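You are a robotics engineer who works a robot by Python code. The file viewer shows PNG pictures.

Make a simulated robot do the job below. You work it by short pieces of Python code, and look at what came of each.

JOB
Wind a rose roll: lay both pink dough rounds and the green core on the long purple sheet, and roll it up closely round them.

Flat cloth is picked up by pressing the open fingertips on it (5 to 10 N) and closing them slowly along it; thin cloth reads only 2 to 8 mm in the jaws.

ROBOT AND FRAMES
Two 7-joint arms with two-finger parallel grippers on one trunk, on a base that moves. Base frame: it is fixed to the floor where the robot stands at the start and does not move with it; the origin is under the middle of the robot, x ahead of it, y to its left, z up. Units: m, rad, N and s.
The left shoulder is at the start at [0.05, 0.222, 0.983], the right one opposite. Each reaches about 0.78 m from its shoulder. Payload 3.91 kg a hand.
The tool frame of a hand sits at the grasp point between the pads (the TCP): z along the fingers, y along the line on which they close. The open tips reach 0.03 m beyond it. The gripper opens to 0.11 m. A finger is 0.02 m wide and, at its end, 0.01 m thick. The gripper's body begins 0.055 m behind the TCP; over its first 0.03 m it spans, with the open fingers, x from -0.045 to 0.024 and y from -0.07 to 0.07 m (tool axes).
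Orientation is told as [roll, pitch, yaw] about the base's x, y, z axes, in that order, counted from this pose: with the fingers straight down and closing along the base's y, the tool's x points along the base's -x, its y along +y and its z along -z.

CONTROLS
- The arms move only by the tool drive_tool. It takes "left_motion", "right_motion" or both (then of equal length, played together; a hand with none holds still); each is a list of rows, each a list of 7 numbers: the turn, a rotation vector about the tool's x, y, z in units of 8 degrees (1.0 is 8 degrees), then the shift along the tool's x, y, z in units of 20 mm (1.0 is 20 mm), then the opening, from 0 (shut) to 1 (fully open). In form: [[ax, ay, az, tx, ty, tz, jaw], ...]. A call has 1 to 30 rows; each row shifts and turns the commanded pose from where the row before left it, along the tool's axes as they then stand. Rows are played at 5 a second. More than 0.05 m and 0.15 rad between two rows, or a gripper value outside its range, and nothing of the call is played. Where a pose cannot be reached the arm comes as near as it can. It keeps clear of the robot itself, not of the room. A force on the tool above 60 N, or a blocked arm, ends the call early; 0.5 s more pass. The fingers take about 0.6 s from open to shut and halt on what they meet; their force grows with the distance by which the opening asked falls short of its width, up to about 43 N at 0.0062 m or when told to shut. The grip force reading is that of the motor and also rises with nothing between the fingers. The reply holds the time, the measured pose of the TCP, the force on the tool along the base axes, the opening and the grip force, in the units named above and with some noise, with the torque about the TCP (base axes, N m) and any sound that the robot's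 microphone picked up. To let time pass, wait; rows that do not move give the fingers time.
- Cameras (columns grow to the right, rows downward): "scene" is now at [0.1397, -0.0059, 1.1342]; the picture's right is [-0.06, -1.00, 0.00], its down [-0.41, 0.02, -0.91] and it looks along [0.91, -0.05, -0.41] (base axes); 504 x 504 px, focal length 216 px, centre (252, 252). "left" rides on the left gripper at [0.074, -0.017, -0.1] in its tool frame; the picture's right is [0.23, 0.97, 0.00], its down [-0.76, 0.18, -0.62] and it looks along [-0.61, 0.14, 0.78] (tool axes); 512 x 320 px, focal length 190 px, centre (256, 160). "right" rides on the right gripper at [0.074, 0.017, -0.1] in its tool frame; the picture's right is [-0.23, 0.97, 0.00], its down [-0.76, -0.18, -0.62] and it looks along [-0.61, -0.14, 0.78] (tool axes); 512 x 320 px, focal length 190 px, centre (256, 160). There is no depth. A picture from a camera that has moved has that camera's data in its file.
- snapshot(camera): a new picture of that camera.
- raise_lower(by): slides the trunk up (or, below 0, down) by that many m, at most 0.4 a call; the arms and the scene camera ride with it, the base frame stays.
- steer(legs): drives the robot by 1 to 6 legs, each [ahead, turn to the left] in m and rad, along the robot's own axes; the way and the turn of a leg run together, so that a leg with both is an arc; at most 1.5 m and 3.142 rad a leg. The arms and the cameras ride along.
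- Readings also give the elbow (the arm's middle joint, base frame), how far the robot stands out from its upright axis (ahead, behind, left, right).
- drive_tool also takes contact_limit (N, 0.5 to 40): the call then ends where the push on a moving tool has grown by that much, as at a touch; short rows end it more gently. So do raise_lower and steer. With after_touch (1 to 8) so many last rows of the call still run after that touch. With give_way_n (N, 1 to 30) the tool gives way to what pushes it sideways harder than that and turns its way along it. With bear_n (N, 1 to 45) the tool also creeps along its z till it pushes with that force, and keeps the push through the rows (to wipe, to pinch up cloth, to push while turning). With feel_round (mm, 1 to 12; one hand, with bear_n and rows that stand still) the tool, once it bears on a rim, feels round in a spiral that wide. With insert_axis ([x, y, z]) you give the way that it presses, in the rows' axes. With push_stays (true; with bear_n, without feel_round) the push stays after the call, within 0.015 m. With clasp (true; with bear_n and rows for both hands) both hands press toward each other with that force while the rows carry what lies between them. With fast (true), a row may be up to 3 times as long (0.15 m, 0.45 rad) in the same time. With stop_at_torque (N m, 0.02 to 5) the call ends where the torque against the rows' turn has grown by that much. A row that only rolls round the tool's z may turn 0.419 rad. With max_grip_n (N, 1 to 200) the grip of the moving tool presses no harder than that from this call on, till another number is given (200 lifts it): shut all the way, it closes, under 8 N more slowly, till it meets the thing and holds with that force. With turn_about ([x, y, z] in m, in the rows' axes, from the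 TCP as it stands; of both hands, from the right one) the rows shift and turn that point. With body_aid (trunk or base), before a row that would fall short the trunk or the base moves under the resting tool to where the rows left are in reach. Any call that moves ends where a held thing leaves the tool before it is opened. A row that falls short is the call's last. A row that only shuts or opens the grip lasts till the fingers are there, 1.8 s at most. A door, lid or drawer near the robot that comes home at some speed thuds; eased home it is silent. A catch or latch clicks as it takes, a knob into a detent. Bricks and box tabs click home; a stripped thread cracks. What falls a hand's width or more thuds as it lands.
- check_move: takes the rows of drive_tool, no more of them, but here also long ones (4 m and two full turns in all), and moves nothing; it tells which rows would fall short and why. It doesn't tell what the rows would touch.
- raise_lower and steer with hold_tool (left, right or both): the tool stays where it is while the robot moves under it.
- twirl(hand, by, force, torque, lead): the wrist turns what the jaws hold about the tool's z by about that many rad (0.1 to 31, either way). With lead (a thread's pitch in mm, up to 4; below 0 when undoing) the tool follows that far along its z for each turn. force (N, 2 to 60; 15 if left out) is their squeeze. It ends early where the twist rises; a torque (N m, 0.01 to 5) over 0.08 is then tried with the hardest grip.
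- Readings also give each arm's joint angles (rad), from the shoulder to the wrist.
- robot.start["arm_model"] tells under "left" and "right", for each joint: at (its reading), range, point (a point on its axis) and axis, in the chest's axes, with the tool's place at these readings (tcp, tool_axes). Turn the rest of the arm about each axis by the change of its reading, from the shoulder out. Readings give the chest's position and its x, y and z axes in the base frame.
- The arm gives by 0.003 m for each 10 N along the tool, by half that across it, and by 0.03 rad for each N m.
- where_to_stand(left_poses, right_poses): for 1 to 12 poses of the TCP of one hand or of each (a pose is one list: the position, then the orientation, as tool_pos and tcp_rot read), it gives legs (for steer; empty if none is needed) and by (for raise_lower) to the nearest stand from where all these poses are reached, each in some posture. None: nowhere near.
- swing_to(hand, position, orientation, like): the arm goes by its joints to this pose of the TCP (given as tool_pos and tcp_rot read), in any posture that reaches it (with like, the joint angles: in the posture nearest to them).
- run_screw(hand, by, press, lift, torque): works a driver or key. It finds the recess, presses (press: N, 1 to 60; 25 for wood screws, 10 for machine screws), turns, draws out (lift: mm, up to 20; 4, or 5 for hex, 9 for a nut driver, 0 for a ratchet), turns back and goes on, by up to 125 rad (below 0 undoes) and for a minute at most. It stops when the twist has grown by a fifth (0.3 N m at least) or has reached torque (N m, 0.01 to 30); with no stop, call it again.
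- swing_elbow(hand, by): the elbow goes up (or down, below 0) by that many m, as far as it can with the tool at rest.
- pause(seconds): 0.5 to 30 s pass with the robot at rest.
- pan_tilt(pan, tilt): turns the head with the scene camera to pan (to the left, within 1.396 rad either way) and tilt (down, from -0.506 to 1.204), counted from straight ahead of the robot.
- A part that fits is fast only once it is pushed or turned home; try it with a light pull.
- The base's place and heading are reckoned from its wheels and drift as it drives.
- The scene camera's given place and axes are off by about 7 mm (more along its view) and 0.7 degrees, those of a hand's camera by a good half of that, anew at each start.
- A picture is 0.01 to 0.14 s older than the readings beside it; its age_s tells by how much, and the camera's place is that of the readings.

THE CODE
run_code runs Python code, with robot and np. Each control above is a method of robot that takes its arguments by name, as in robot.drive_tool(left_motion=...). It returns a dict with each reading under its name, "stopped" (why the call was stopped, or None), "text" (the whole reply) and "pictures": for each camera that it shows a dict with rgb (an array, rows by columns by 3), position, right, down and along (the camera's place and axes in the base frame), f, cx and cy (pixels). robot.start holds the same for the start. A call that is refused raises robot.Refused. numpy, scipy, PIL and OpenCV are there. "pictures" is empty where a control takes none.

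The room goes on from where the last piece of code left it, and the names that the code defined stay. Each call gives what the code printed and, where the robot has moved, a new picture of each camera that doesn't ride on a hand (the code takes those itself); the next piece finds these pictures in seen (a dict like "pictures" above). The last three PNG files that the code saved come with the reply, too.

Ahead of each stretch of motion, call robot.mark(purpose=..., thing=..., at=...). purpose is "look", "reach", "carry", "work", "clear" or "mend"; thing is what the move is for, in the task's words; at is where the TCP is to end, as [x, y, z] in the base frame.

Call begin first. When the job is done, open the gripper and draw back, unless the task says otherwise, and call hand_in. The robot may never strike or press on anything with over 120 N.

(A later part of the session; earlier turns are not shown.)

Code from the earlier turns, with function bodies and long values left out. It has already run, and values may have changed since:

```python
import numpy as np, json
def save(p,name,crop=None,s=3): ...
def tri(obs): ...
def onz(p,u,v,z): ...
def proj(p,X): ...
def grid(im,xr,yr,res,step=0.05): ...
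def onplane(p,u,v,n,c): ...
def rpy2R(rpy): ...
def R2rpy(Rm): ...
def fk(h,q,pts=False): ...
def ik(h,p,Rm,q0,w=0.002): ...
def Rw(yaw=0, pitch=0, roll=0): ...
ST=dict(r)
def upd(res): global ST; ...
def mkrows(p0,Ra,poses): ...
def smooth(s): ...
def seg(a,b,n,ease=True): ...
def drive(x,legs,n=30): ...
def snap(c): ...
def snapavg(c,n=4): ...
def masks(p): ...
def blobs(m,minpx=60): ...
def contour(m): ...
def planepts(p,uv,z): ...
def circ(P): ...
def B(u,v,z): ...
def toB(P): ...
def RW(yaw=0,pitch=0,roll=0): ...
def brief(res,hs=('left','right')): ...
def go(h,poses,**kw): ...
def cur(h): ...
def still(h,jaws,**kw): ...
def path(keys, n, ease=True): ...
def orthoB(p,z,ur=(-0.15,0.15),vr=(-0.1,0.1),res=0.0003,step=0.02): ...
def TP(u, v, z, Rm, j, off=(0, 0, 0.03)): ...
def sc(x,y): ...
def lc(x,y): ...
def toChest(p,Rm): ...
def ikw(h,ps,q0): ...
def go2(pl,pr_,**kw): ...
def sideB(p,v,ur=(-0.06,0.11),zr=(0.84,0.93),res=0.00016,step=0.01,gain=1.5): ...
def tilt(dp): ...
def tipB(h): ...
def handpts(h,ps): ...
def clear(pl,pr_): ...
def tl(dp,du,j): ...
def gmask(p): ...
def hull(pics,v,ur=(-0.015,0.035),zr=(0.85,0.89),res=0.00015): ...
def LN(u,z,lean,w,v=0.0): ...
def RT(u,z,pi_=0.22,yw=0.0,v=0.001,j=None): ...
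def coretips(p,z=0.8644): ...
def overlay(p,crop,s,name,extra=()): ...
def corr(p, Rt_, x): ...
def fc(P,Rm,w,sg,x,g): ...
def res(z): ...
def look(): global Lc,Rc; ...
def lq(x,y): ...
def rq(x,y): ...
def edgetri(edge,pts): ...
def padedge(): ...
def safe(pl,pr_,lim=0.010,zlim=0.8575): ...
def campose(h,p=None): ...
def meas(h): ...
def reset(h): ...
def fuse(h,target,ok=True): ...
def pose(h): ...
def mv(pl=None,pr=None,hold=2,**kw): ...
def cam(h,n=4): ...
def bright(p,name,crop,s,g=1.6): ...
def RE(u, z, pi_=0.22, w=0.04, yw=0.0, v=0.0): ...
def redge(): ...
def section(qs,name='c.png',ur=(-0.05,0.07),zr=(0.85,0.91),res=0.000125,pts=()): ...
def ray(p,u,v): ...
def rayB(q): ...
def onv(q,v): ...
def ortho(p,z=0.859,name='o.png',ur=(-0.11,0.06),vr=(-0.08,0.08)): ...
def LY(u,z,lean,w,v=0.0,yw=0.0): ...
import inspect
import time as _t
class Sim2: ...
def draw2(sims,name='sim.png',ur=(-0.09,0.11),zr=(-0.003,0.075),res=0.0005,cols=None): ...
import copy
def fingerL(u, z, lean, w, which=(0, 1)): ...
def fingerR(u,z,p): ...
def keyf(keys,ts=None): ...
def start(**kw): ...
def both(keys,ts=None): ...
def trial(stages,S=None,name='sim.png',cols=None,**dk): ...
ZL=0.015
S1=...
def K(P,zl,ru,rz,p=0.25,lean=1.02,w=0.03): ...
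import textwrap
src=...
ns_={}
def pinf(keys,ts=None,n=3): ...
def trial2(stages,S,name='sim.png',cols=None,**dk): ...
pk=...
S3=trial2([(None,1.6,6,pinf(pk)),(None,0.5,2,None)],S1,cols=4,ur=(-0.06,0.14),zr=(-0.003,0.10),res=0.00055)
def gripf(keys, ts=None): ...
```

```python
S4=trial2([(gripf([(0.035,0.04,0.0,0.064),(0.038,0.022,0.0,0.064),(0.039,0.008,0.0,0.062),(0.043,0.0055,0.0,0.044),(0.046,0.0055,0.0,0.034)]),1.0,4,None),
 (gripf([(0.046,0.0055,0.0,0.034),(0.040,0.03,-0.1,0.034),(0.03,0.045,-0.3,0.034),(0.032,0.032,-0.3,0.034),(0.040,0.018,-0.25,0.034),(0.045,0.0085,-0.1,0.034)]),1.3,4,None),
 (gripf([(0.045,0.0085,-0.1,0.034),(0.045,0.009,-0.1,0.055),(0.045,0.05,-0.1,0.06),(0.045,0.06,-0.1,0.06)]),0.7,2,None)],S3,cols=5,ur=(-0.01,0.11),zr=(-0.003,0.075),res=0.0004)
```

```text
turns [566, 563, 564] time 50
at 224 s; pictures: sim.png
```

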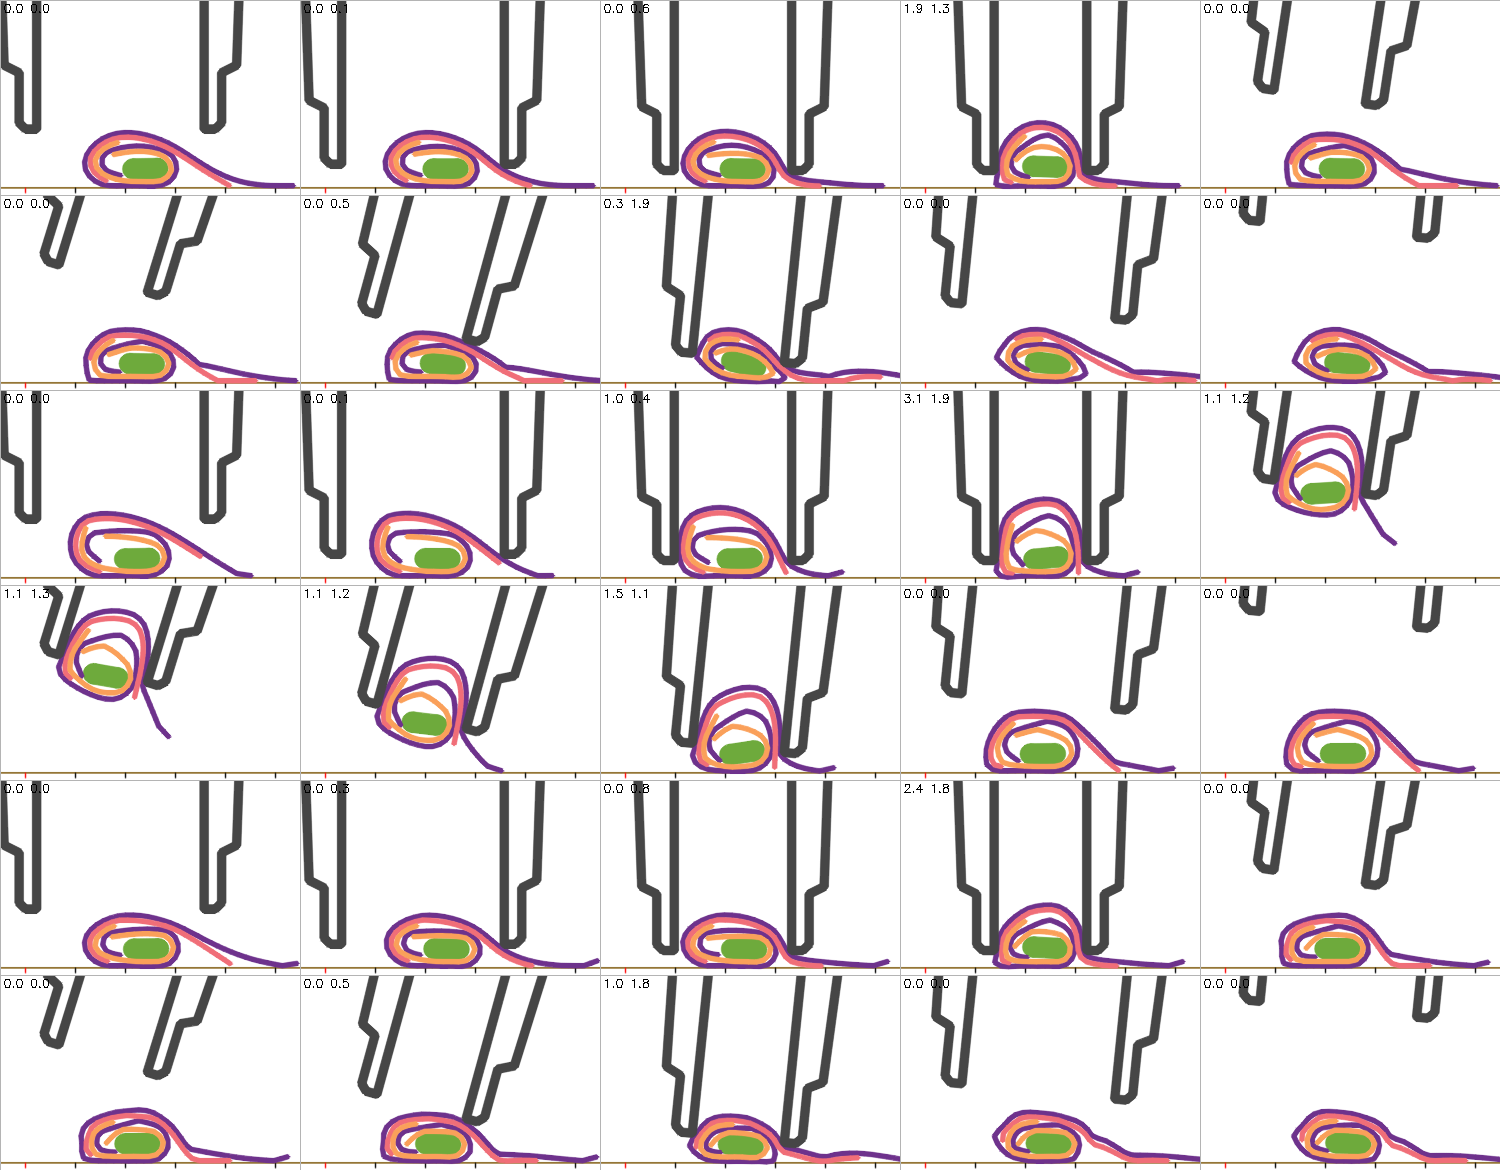

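```python
def rail(u,z,e,L=0.085,th=0.018):
    # lower tip edge at (u,z), finger rising toward the robot at elevation e
    a=-np.cos(e)+1j*np.sin(e);n=np.sin(e)+1j*np.cos(e);o=u+1j*z;r=0.0015
    return [np.array([o+a*L+n*r,o+a*r+n*r,o+a*r+n*(th-r),o+a*L+n*(th-r)])]
def railf(keys,ts=None):
    f=keyf(keys,ts);return lambda x:rail(*f(x))
def rollkeys(uc,zc,h,e,L0,L1,n=4,k=1.0):
    # roll centre (uc,zc), rail face h from the centre, contact from L0 to L1 from the tip
    out=[]
    for L in np.linspace(L0,L1,n):
        c=uc-k*(L0-L)+1j*zc;a=-np.cos(e)+1j*np.sin(e);nn=np.sin(e)+1j*np.cos(e);o=c+nn*h-a*L;out.append((o.real,o.imag,e))
    return out
e=0.36;ks=rollkeys(0.042,0.012,0.0115,e,0.05,0.002);print(np.round(ks,3))
S5=trial2([(railf([(ks[0][0],ks[0][1]+0.015,e),ks[0]]),0.3,1,None),(railf(ks),1.6,5,None),(railf([ks[-1],(ks[-1][0],ks[-1][1]+0.03,e),(ks[-1][0],ks[-1][1]+0.04,e)]),0.6,2,None)],S3,cols=4,ur=(-0.06,0.11),zr=(-0.003,0.06),res=0.00045)
```

```text
[[ 0.093  0.005  0.36 ]
 [ 0.062  0.011  0.36 ]
 [ 0.031  0.016  0.36 ]
 [-0.     0.022  0.36 ]]
turns [521, 474, 511] time 35
at 224 s; pictures: sim.png
```

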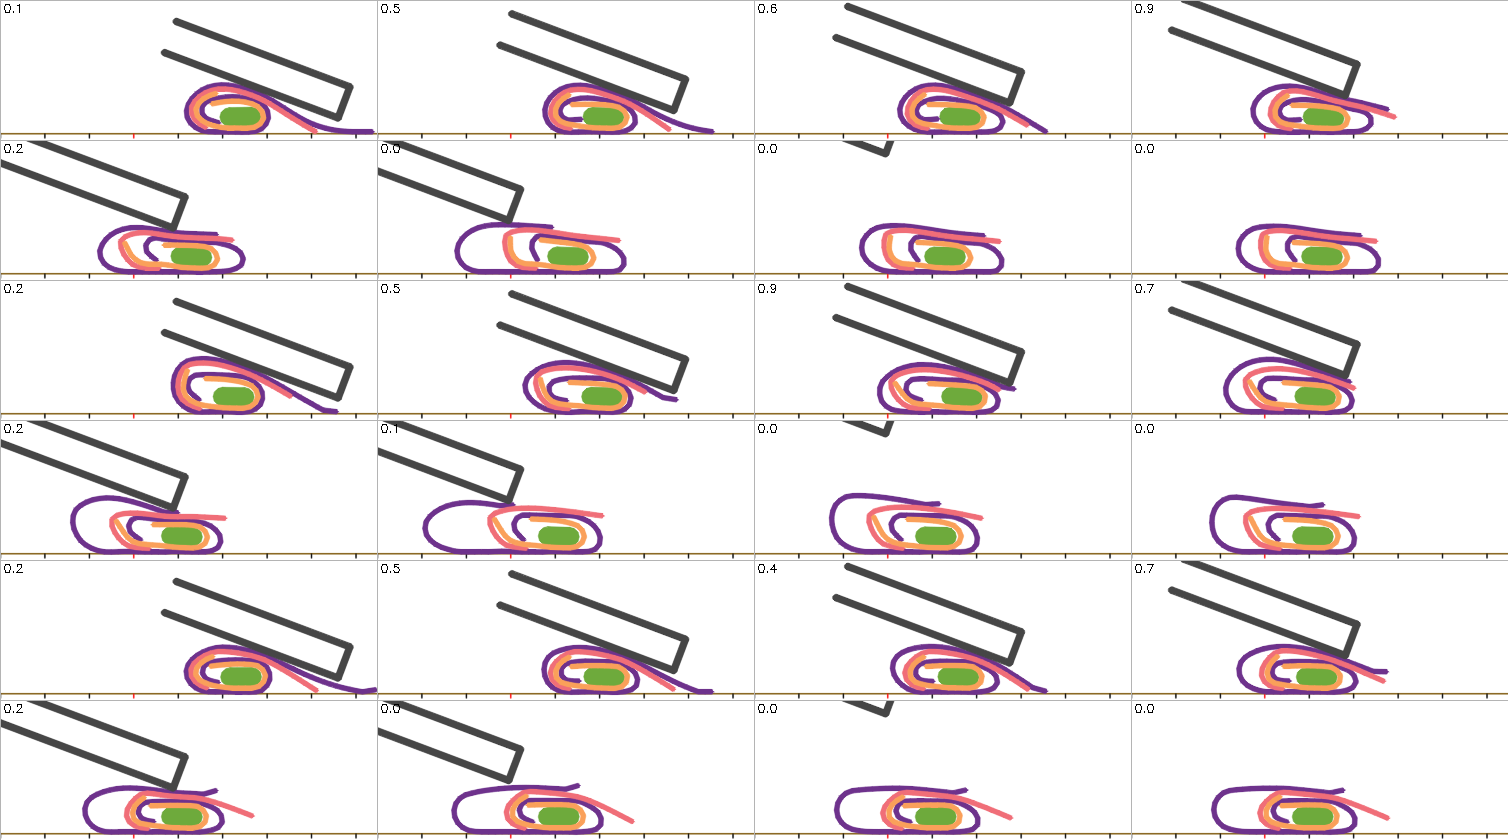

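```python
import linecache
ks=[k for k in linecache.cache if k.startswith('<')];print(len(ks),ks[:3],ks[-3:])
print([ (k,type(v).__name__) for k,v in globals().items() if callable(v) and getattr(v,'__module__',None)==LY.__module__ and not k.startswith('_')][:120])
for u,z in((0.11,0.895),(0.09,0.90),(0.045,0.862),(0.0,0.89),(-0.05,0.87),(-0.07,0.856)):
    for lean in(0.0,-0.3,-0.6,-0.9):
        t=robot.check_move(left_motion=mkrows(*pose('left'),seg(cur('left'),LN(u,z,lean,0.03,0.0),14)))['text']
        print(u,z,lean,t[:150].replace('\n',' '))
```

```text
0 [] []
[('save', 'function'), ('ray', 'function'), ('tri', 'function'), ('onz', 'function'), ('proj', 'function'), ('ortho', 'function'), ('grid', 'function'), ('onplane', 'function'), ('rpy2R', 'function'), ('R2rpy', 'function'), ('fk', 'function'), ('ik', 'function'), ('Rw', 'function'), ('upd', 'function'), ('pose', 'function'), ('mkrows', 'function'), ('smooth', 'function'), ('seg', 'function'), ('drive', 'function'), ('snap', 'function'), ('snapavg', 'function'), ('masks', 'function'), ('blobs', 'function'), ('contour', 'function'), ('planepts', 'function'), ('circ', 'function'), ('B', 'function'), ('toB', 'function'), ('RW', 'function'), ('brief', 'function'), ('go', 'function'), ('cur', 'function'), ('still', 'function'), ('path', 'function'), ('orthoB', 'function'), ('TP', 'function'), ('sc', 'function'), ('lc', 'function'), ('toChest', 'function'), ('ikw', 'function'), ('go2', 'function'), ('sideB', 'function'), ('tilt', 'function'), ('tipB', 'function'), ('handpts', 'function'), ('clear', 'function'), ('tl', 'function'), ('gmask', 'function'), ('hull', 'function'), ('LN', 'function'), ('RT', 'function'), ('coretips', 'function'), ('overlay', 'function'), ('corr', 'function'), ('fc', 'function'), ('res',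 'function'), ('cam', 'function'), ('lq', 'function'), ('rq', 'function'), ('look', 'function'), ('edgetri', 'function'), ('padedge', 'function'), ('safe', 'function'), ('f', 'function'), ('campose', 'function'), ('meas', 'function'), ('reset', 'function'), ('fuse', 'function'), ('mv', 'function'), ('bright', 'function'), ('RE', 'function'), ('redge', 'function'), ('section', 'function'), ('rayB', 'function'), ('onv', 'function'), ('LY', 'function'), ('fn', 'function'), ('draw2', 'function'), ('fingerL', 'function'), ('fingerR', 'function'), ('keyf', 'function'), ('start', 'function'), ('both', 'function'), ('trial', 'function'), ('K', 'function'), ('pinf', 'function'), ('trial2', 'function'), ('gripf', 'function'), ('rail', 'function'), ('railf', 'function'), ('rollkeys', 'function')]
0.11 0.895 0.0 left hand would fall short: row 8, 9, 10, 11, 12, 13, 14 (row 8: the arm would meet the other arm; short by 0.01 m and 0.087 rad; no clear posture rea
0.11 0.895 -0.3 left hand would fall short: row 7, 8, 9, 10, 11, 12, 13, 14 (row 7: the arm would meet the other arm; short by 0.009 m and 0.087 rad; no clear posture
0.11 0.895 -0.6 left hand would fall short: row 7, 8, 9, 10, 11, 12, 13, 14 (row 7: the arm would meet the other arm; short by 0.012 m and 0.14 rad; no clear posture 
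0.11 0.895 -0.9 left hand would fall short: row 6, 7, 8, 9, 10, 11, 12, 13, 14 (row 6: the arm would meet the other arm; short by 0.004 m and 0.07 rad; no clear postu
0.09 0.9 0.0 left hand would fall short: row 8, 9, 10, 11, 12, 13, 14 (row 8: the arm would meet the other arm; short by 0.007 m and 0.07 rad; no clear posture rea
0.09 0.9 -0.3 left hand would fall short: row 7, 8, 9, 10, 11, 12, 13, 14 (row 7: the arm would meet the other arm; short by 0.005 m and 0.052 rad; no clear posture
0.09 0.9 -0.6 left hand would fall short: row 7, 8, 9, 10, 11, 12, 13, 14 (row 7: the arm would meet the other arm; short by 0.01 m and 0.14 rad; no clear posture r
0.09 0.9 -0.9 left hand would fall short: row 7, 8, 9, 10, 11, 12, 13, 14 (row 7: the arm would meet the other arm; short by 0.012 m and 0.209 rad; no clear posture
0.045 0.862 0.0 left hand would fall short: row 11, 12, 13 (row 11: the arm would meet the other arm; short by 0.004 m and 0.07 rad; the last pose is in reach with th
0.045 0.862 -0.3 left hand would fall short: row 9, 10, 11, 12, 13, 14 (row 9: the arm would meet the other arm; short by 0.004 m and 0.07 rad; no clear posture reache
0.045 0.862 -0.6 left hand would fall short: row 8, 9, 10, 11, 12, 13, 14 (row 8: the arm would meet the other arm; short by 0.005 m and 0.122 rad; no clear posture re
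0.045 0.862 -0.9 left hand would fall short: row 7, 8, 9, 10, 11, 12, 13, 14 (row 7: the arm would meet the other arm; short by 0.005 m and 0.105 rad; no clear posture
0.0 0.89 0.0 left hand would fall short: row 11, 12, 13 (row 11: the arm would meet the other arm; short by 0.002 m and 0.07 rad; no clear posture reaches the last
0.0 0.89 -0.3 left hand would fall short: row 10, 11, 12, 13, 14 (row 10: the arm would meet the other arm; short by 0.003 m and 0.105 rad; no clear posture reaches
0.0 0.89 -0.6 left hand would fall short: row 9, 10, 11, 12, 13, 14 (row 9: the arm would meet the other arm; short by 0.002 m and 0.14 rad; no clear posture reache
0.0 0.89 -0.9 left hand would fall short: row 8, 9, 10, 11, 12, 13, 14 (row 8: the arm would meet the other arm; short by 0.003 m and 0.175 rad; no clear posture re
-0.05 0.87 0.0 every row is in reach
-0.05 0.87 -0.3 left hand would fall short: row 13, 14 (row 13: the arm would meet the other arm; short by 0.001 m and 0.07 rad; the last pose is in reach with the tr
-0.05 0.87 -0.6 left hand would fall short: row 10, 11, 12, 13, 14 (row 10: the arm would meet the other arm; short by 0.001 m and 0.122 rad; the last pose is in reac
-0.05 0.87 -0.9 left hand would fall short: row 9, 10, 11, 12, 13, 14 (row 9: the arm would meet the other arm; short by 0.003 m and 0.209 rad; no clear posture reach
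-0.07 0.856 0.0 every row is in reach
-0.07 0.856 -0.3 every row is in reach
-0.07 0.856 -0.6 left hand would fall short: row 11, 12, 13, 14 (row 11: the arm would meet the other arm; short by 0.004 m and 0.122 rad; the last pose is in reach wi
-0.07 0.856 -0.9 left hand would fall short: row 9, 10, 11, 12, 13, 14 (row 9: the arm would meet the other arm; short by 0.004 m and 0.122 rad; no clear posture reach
at 224 s; pictures: scene
```

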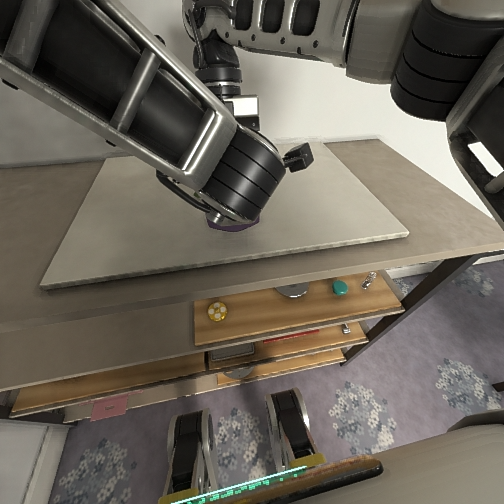

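```python
park=RE(-0.02,0.96,0.1,0.04,0,-0.24)
def chk(target,n=16):
    pl=[cur('left')]*5+seg(cur('left'),target,n);pr=path([cur('right'),RE(0.03,0.90,0.3,0.04,0,-0.02),park],8)+[park]*(n-3)
    return robot.check_move(left_motion=mkrows(*pose('left'),pl),right_motion=mkrows(*pose('right'),pr))['text']
for u,z in((0.11,0.895),(0.08,0.89),(0.045,0.862),(0.0,0.88),(-0.05,0.87)):
    for lean in(0.0,-0.3,-0.6,-0.9):
        print(u,z,lean,chk(LN(u,z,lean,0.03,0.0))[:230].replace('\n',' '))
print(ST['left_joints'] if 'left_joints' in ST else [k for k in ST])
print([j['range'] for j in robot.start['arm_model']['left']['joints']] if 'joints' in robot.start['arm_model']['left'] else robot.start['arm_model']['left'].keys())
```

```text
0.11 0.895 0.0 left hand would fall short: row 20, 21 (row 20: joint 2 at its end (1 is at the shoulder); short by 0.003 m and 0.017 rad; no clear posture reaches the last pose from here; it does with the base 0.2 m ahead and 0.0 to the left; wi
0.11 0.895 -0.3 left hand would fall short: row 18, 19, 20, 21 (row 18: joint 2 at its end (1 is at the shoulder); short by 0.009 m and 0.07 rad; no clear posture reaches the last pose from here; it does with the base 0.2 m ahead and 0.0 to the l
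0.11 0.895 -0.6 left hand would fall short: row 16, 17, 18, 19, 20, 21 (row 16: the arm is stretched; short by 0.008 m and 0.087 rad; no clear posture reaches the last pose from here; it does with the base 0.3 m ahead and 0.0 to the left; with bo
0.11 0.895 -0.9 left hand would fall short: row 15, 16, 17, 18, 19, 20, 21 (row 15: joint 2 at its end (1 is at the shoulder); short by 0.007 m and 0.105 rad; no clear posture reaches the last pose from here; it does with the base 0.3 m ahead and
0.08 0.89 0.0 every row is in reach
0.08 0.89 -0.3 left hand would fall short: row 19, 20, 21 (row 19: joint 2 at its end (1 is at the shoulder); short by 0.008 m and 0.07 rad; no clear posture reaches the last pose from here; it does with the base 0.2 m ahead and 0.0 to the left;
0.08 0.89 -0.6 left hand would fall short: row 17, 18, 19, 20, 21 (row 17: joint 2 at its end (1 is at the shoulder); short by 0.007 m and 0.105 rad; no clear posture reaches the last pose from here; it does with the base 0.3 m ahead and 0.0 to 
0.08 0.89 -0.9 left hand would fall short: row 16, 17, 18, 19, 20, 21 (row 16: joint 2 at its end (1 is at the shoulder); short by 0.009 m and 0.14 rad; no clear posture reaches the last pose from here; it does with the base 0.3 m ahead and 0.0 
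0.045 0.862 0.0 every row is in reach
0.045 0.862 -0.3 every row is in reach
0.045 0.862 -0.6 left hand would fall short: row 18, 19, 20, 21 (row 18: joint 2 at its end (1 is at the shoulder); short by 0.005 m and 0.07 rad; no clear posture reaches the last pose from here; it does with the base 0.2 m ahead and 0.0 to the l
0.045 0.862 -0.9 left hand would fall short: row 17, 18, 19, 20, 21 (row 17: joint 2 at its end (1 is at the shoulder); short by 0.006 m and 0.122 rad; no clear posture reaches the last pose from here; it does with the base 0.2 m ahead and 0.0 to 
0.0 0.88 0.0 every row is in reach
0.0 0.88 -0.3 every row is in reach
0.0 0.88 -0.6 left hand would fall short: row 20, 21 (row 20: joint 6 at its end (1 is at the shoulder); short by 0.001 m and 0.07 rad; no clear posture reaches the last pose from here; it does with the base 0.2 m ahead and 0.0 to the left; wit
0.0 0.88 -0.9 left hand would fall short: row 18, 19, 20, 21 (row 18: joint 2, 6 at its end (1 is at the shoulder); short by 0.003 m and 0.122 rad; no clear posture reaches the last pose from here; it does with the base 0.2 m ahead and 0.0 to t
-0.05 0.87 0.0 every row is in reach
-0.05 0.87 -0.3 every row is in reach
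-0.05 0.87 -0.6 every row is in reach
-0.05 0.87 -0.9 left hand would fall short: row 20, 21 (row 20: joint 6 at its end (1 is at the shoulder); short by 0.002 m and 0.087 rad; no clear posture reaches the last pose from here; it does with the base 0.2 m ahead and 0.0 to the left; wi
['stopped', 'text', 'clock', 'left_tool_pos', 'left_tcp_rot', 'left_ft_force', 'left_wrist_torque', 'left_width', 'left_gripper_force', 'left_joint angles', 'left_elbow', 'right_tool_pos', 'right_tcp_rot', 'right_ft_force', 'right_wrist_torque', 'right_width', 'right_gripper_force', 'right_joint angles', 'right_elbow', 'trunk travel left (down, up)', 'robot x, y, heading', 'stands out', 'chest position', 'chest axes', 'head pan, tilt', 'pictures', "left joints allow a turn about the tool's z of", 'cut short', 'stopped in row 7 (left hand)', 'left_mean force', 'right_mean force', "right joints allow a turn about the tool's z of", 'stopped in row 2 (right hand)']
dict_keys(['at', 'range', 'point', 'axis', 'slides', 'tcp', 'tool_axes'])
at 224 s; pictures: scene
```

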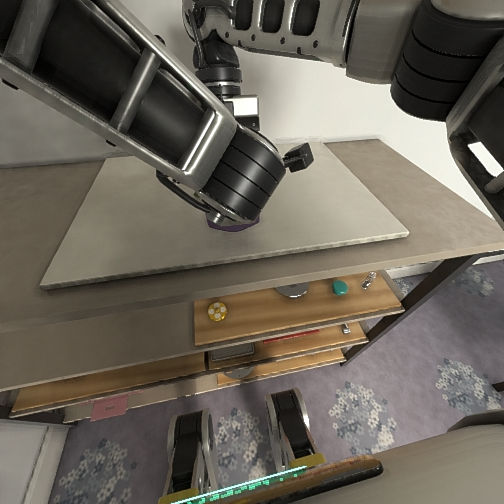

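```python
pk=[(-0.069,0.001,1.57),(-0.062,0.025,0.9),(-0.04,0.06,0.6),(0.0,0.085,0.3),(0.04,0.08,0.0),(0.08,0.055,-0.2),(0.105,0.028,-0.2),(0.116,0.014,-0.2)]
S3=trial2([(None,1.6,3,pinf(pk)),(None,0.4,1,None)],S1,cols=4,ur=(-0.02,0.14),zr=(-0.003,0.07),res=0.00045)
for s in S3:
    Z=s.X[s.id==0];print('front',Z[:,0].min().round(4),'back',Z[35:,0].max().round(4),'top',Z[:,1].max().round(4),'tip',Z[0].round(4))
```

```text
turns [561, 561, 555] time 23
front 0.0295 back 0.0637 top 0.0219 tip [0.1175 0.0028]
front 0.0245 back 0.0604 top 0.0232 tip [0.1074 0.0024]
front 0.025 back 0.0629 top 0.0218 tip [0.1096 0.0029]
at 224 s; pictures: sim.png
```

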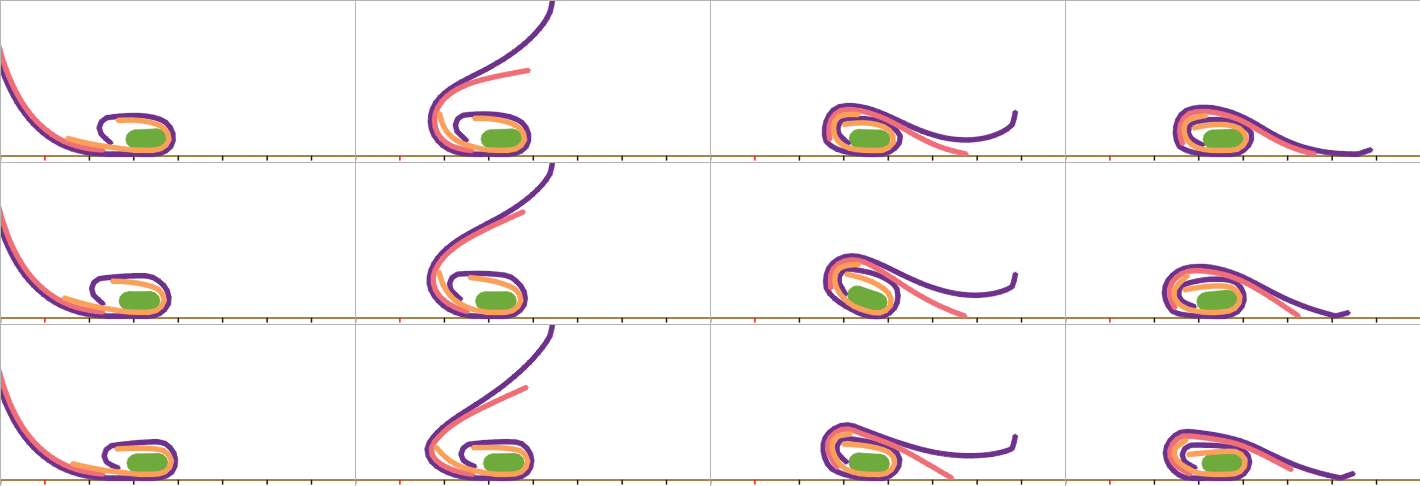

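```python
def finish(s0,w=0.028,zt=0.006,l0=0.0,l1=-0.55,lend=-0.2,zl=0.05,drag=0.035,n=(3,4,2)):
    s=copy.deepcopy(s0);s.snaps=[];Z=s.X[s.id==0];fr=Z[:,0].min();bk=Z[35:,0].max()
    def G(far,z,lean,w): return (far-w/2*np.cos(lean),z-w/2*np.sin(lean),lean,w)
    W=bk-fr+0.014
    s.run(gripf([G(bk+0.006,0.035,l0,W),G(bk+0.006,0.02,l0,W),G(bk+0.006,zt,l0,W),G(bk+0.003,zt,l0,(W+w)/2),G(bk+0.001,zt,l0,w)]),0.9,n[0])
    f=bk+0.001
    s.run(gripf([G(f,zt,l0,w),G(f-0.008,0.03,l1*0.3,w),G(f-drag,zl,l1,w),G(f-drag*0.9,zl*0.7,l1,w),G(f-drag*0.5,zl*0.35,l1,w),G(f,0.008,lend,w)]),1.3,n[1])
    s.run(gripf([G(f,0.008,lend,w),G(f+0.008,0.009,lend,w+0.02),G(f+0.012,0.04,lend,w+0.026),G(f+0.012,0.06,lend,w+0.026)]),0.7,n[2])
    return s
t0=_t.time();S4=[finish(s,n=(3,5,2)) for s in S3];draw2(S4,cols=5,ur=(-0.02,0.11),zr=(-0.003,0.085),res=0.00045);print([s.turns() for s in S4],_t.time()-t0)
```

```text
[538, 546, 526] 37.00731348991394
at 224 s; pictures: sim.png
```

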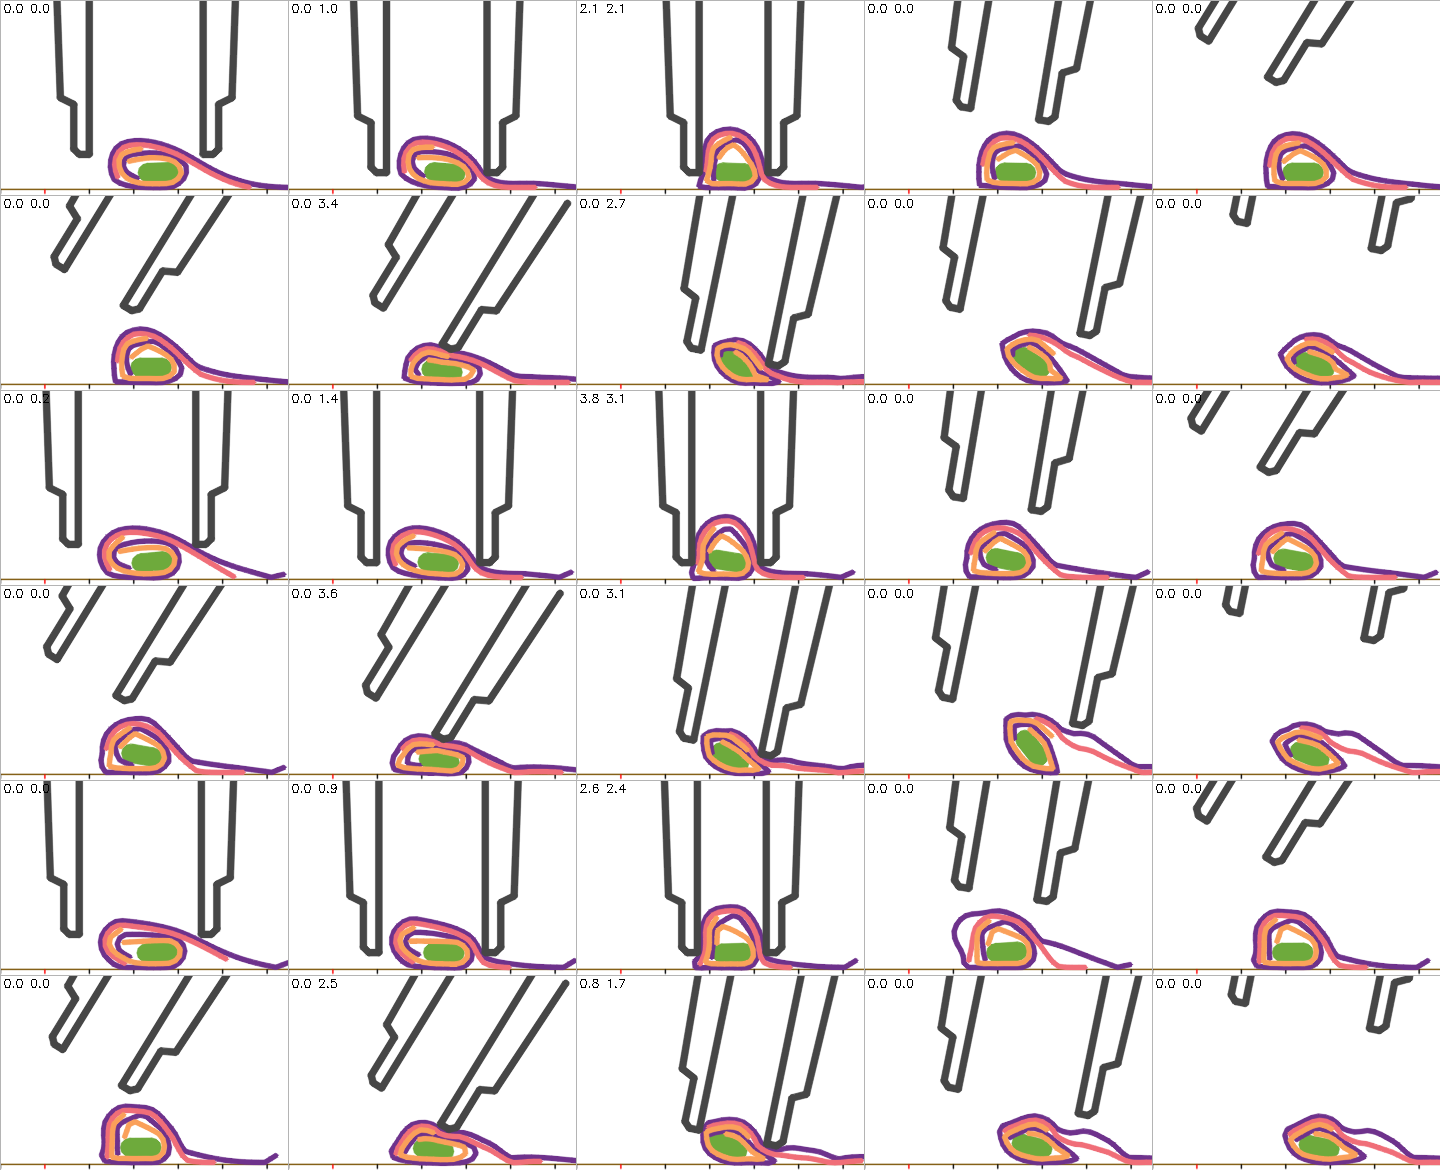

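```python
def G(far,z,lean,w): return (far-w/2*np.cos(lean),z-w/2*np.sin(lean),lean,w)
def finish2(s0,w=0.017,df=0.027,zt=0.0165,l0=0.4,l1=-0.5,lend=0.2,zl=0.07,drag=0.03,n=(3,5,2),upto=3):
    s=copy.deepcopy(s0);s.snaps=[];Z=s.X[s.id==0];fr=Z[:,0].min();f=fr+df
    W=(df+0.004)/np.cos(l0)
    s.run(gripf([G(f,0.04,l0,W),G(f,0.026,l0,W),G(f,zt,l0,W-0.001),G(f,zt,l0,(W+w)/2),G(f-0.001,zt+0.001,l0,w)]),0.9,n[0])
    if upto>1: s.run(gripf([G(f-0.001,zt+0.001,l0,w),G(f,0.04,0,w),G(f-drag,zl,l1,w),G(f-drag*0.9,zl*0.7,l1,w),G(f-drag*0.5,zl*0.45,l1*0.6,w),G(f,0.022,lend,w)]),1.3,n[1])
    if upto>2: s.run(gripf([G(f,0.022,lend,w),G(f+0.008,0.024,lend,w+0.028),G(f+0.012,0.045,lend,w+0.036),G(f+0.012,0.06,lend,w+0.036)]),0.7,n[2])
    return s
t0=_t.time();S4=[finish2(s) for s in S3];draw2(S4,cols=5,ur=(-0.02,0.11),zr=(-0.003,0.085),res=0.00045);print([s.turns() for s in S4],_t.time()-t0)
```

```text
[563, 358, 558] 42.36282968521118
at 224 s; pictures: sim.png
```

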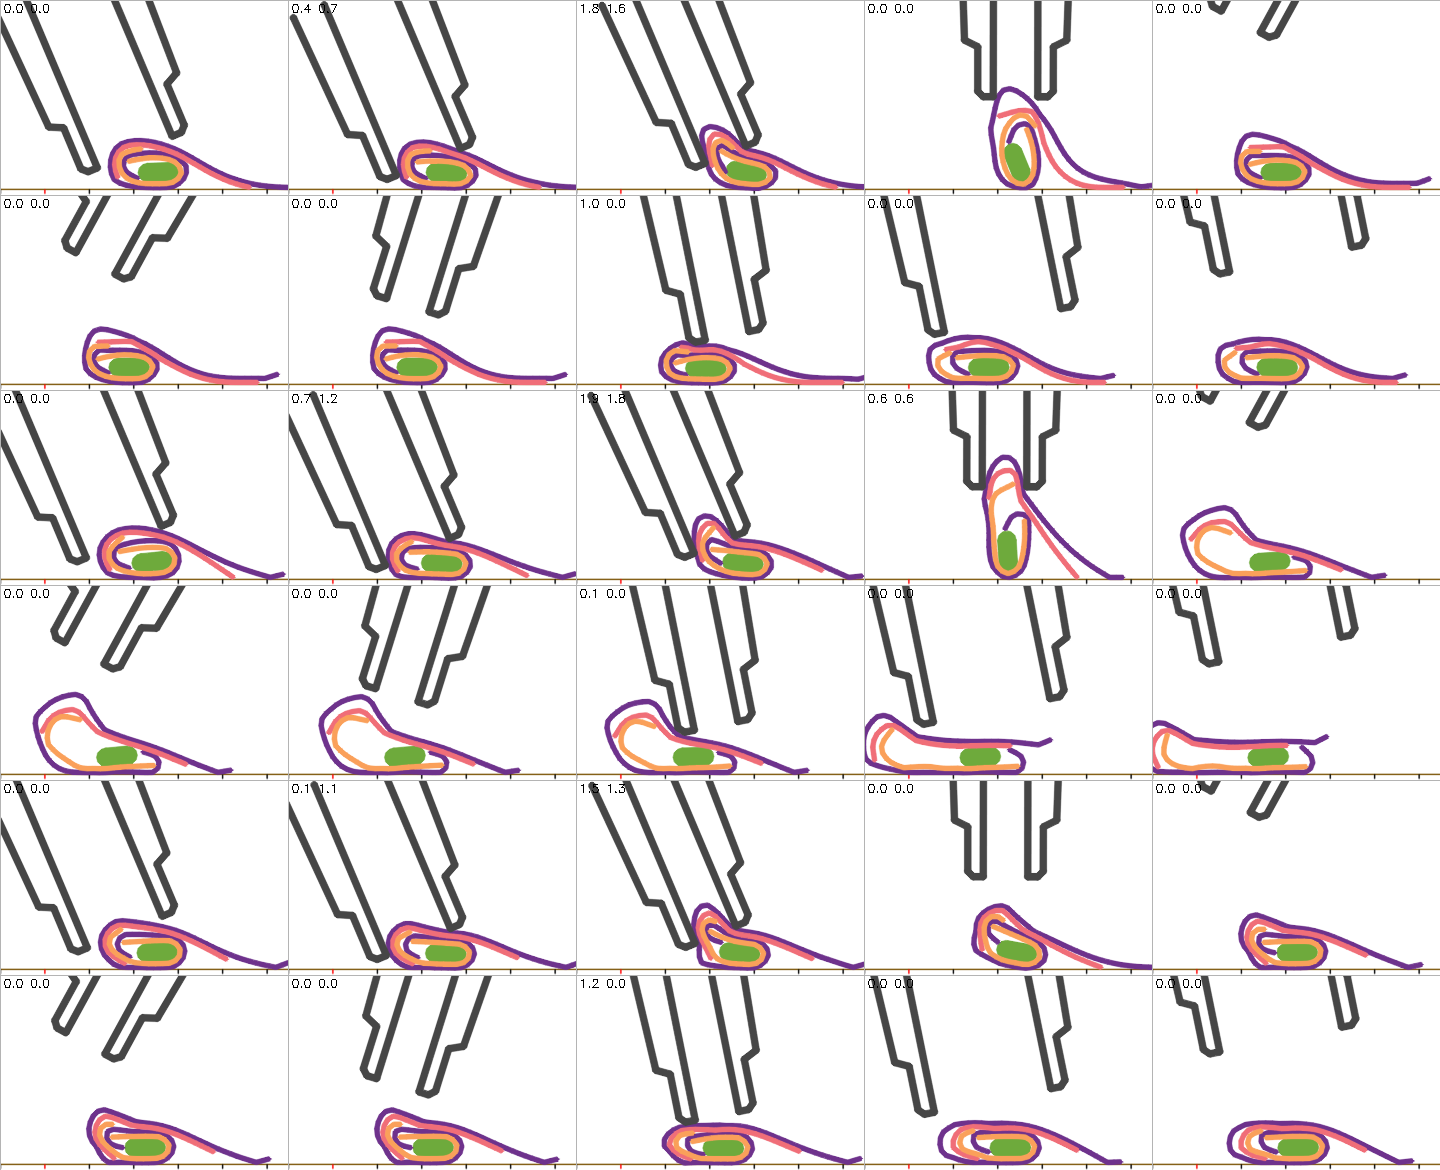

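```python
def start(core=(0.005,0.0042),rb=0.0075,zp=0.0205,**kw):
    s=Sim2(core=core,rb=rb,ub=0.045,hook=0.016,pb=0.3,**kw)
    s.run(lambda x:fingerR(0.0215,zp+0.003*max(0,1-2*x),0.32),0.3,1);return s
t0=_t.time()
PAR=[dict(Bs=2.5e-5,ky=55,mdd=0.7,mb=0.6),dict(Bs=2.5e-5,ky=55,mdd=0.7,mb=0.6,core=(0.002,0.0058),rb=0.009,zp=0.024),dict(Bs=2.5e-5,ky=55,mdd=0.3,mb=0.4,core=(0.002,0.0058),rb=0.009,zp=0.024)]
H0=[start(**kw) for kw in PAR]
H1=trial([([(0.010,ZL,1.02,0.03,0.0215,0.024,0.32),(0.014,ZL-0.001,1.02,0.03,0.026,0.03,0.32),(0.024,ZL-0.001,1.02,0.03,0.04,0.035,0.3),(0.034,ZL-0.002,1.02,0.03,0.068,0.03,0.25),(0.034,ZL-0.002,1.02,0.03,0.068,0.006,0.2)],1.0,1)],S=H0,ur=(-0.03,0.1),zr=(-0.003,0.05),res=0.00035)
e=0.36;ks=rollkeys(0.046,0.010,0.008,e,0.04,0.002)
H5=trial2([(railf([(ks[0][0],ks[0][1]+0.015,e),ks[0]]),0.3,1,None),(railf(ks),1.3,5,None),(railf([ks[-1],(ks[-1][0],ks[-1][1]+0.03,e),(ks[-1][0],ks[-1][1]+0.04,e)]),0.5,2,None)],H1,cols=4,ur=(-0.04,0.10),zr=(-0.003,0.05),res=0.00038)
```

```text
turns [380, 210, 164] time 18
turns [372, 346, 163] time 27
at 224 s; pictures: sim.png
```

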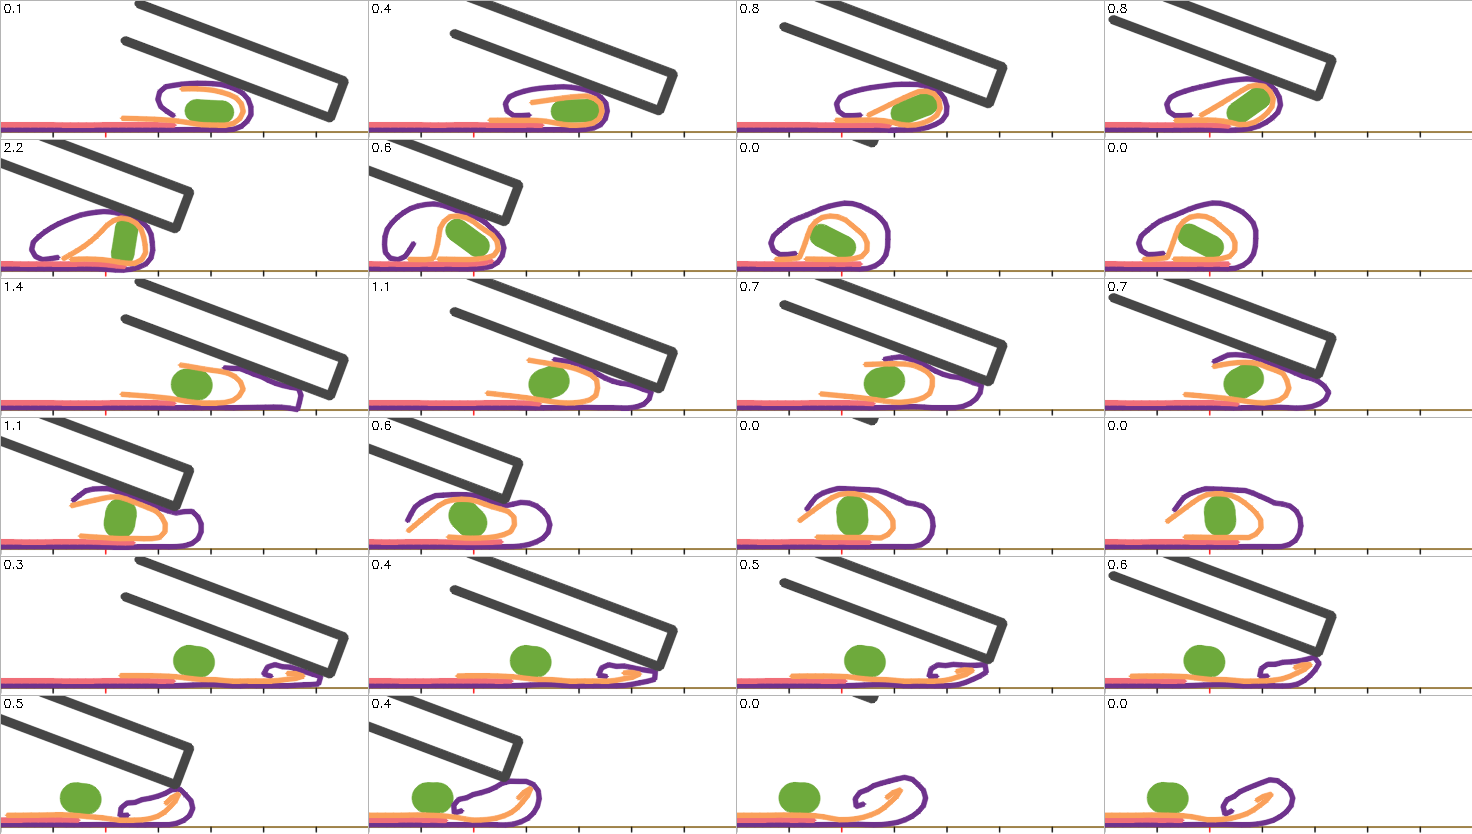

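```python
def C2(uc,zc,lean,w,d):
    # hand whose pads are centred on (uc,zc), the tips d beyond it
    return (uc+d*np.sin(lean),zc-d*np.cos(lean),lean,w)
def roundup(s0,n=1):
    s=copy.deepcopy(s0);s.snaps=[];Z=s.X[s.id==0];bk=Z[:,0].max()
    s.run(lambda x:[],0.15);fr=s.X[s.id==0][50:,0].min();W=bk-fr+0.008;c=bk-0.010
    s.run(gripf([G(bk+0.004,0.03,-0.15,W),G(bk+0.004,0.002,-0.15,W)]),0.3)
    ws=np.linspace(W,0.021,6);cs=[(0.005,0.0042),(0.004,0.0047),(0.003,0.0052),(0.0015,0.006),(0.0005,0.0066)]
    for k in range(5):
        s.core=cs[k];s.run(gripf([G(bk+0.004-0.0008*k,0.002+0.0003*k,-0.15,ws[k]),G(bk+0.0032-0.0008*k,0.0023+0.0003*k,-0.15,ws[k+1])]),0.1,1 if k==4 else 0)
    return s
t0=_t.time();Y0=[roundup(s) for s in S1];draw2(Y0,ur=(-0.0,0.10),zr=(-0.003,0.05),res=0.00025);print(_t.time()-t0,[s.c.round(4) for s in Y0],[s.X[s.id==0][:,0].max().round(4) for s in S1])
```

```text
17.464948177337646 [array([ 0.0525,  0.0102, -0.4133]), array([ 0.0523,  0.0103, -0.4152]), array([ 0.0528,  0.0103, -0.2212])] [np.float64(0.0618), np.float64(0.0616), np.float64(0.0619)]
at 224 s; pictures: sim.png
```

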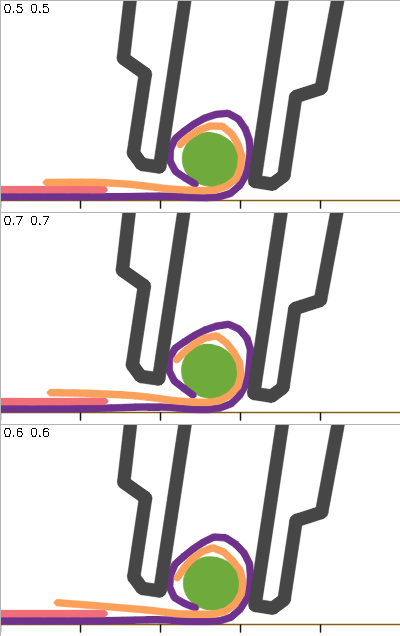

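```python
def lowest(k):
    u,z,lean,w=k;return [q.imag.min()-0.0015 for q in fingerL(u-w/2*np.cos(lean),z-w/2*np.sin(lean),lean,w)]
def fit(uc,zc,lean,w,d,fl=(0.0058,0.0008)):
    k=np.array(C2(uc,zc,lean,w,d));lo=lowest(k);k[1]+=max(0,fl[0]-lo[0],fl[1]-lo[1]);return tuple(k)
def closeto(s,k,F=2.0,wmin=0.012):
    k=list(k)
    while k[3]>wmin:
        k2=list(k);k2[3]-=0.001;s.run(gripf([k,k2]),0.03);k=k2
        if min(abs(s.Ff))>F or abs(s.Ff).sum()>3*F: break
    return tuple(k)
def snap2(s): s.snaps.append((s.X@np.array([1,1j]),s.c.copy(),s.f,s.Ff))
def stroke(s,k,l1=0.75,l0=-0.3,F=2.0,op=0.016):
    k=closeto(s,k,F);snap2(s);u,z,la,w=k;uc,zc=s.c[:2];d=(u-uc)*np.sin(la)-(z-zc)*np.cos(la);uc=u-d*np.sin(la);zc=z+d*np.cos(la)
    ks=[k]+[fit(uc-(w/2)*(l-la),zc,l,w,d) for l in np.linspace(la,l1,4)[1:]];s.run(gripf(ks),0.45,1)
    u,z,_,_=ks[-1];k1=(u,z+op/2*np.sin(l1),l1,w+op);s.run(gripf([ks[-1],(u-0.004,k1[1],l1,w+op)]),0.2);k1=(u-0.004,k1[1],l1,w+op)
    s.run(gripf([k1,k1]),0.1,1)
    uc,zc=s.c[:2];k2=fit(uc,zc,l0,w+op+0.004,0.008);km=fit(uc,zc+0.003,(l0+l1)/2,w+op+0.004,0.006);s.run(gripf([k1,km,k2]),0.25)
    uc,zc=s.c[:2];k3=fit(uc,zc,l0,w+0.006,0.008);s.run(gripf([k2,k3]),0.12);return k3
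def Yrun(s0,n,**kw):
    s=copy.deepcopy(s0);s.snaps=[];bk=0.0618;k=G(bk,0.0035,-0.15,0.021);T=[]
    for i in range(n): k=stroke(s,k,**kw);T.append(s.turns())
    print(T);s.k=k;return s
t0=_t.time();Y1=[Yrun(s,3) for s in Y0];draw2(Y1,cols=5,ur=(-0.03,0.08),zr=(-0.003,0.05),res=0.00036);print(_t.time()-t0)
```

```text
[403, 386, 382]
[412, 411, 411]
[408, 405, 393]
73.95836043357849
at 224 s; pictures: sim.png
```

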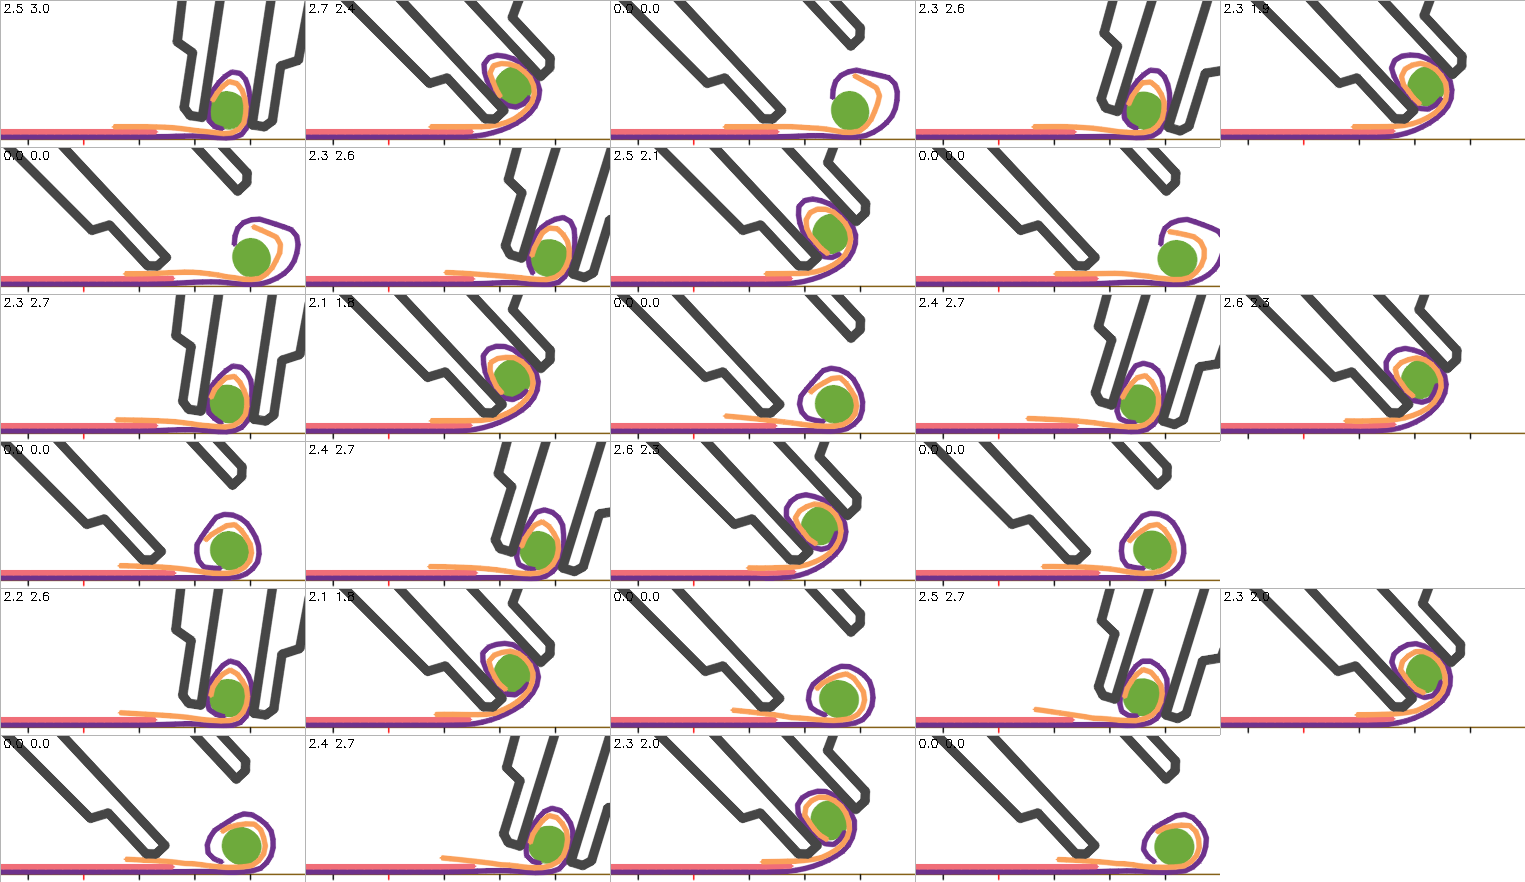

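```python
def morph(s0,core,mdd=None,mb=None):
    s=copy.deepcopy(s0)
    if mdd: s.par['mdd']=mdd
    if mb: s.par['mb']=mb
    c0=np.array(s.core)
    for x in np.linspace(0,1,6)[1:]:
        s.core=tuple(c0+(np.array(core)-c0)*x);s.run(lambda x:[],0.03)
    return s
def finish3(s0,F=2.5,zt=0.0042,l0=0.1,l1=-0.6,lend=-0.25,zl=0.052,drag=0.035,upto=3):
    s=copy.deepcopy(s0);s.snaps=[];Z=s.X[s.id==0];fr=Z[:,0].min();bk=Z[35:,0].max();W=bk-fr+0.013
    zn=lambda w,l:max(zt,w*np.sin(l)+0.0012)
    s.run(gripf([G(bk+0.007,0.035,0,W),G(bk+0.007,0.02,0,W),G(bk+0.007,zt+0.001,0.05,W),G(bk+0.004,zn(W-0.008,l0),l0,W-0.008)]),0.6,1)
    k=closeto(s,G(bk+0.004,zn(W-0.008,l0),l0,W-0.008),F);snap2(s);w=k[3];f=k[0]+w/2*np.cos(l0);z0=k[1]+w/2*np.sin(l0)
    if upto>1: s.run(gripf([k,G(f-0.006,0.028,l1*0.2,w),G(f-drag,zl,l1,w),G(f-drag*0.9,zl*0.7,l1,w),G(f-drag*0.5,zl*0.35,l1,w),G(f,0.005,lend,w)]),1.3,6)
    if upto>2: s.run(gripf([G(f,0.005,lend,w),G(f+0.008,0.006,lend,w+0.02),G(f+0.012,0.04,lend,w+0.026),G(f+0.012,0.06,lend,w+0.026)]),0.7,2)
    print('w',round(w,4),'turns',s.turns());return s
t0=_t.time();S3b=[S3[0],morph(S3[1],(0.004,0.005)),morph(S3[2],(0.005,0.0042),0.6,0.5)]
S4=[finish3(s) for s in S3b];draw2(S4,cols=5,ur=(-0.02,0.11),zr=(-0.003,0.085),res=0.00045);print(_t.time()-t0)
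```

```text
w 0.0262 turns 522
w 0.0278 turns 560
w 0.0299 turns 557
67.54488682746887
at 224 s; pictures: sim.png
```

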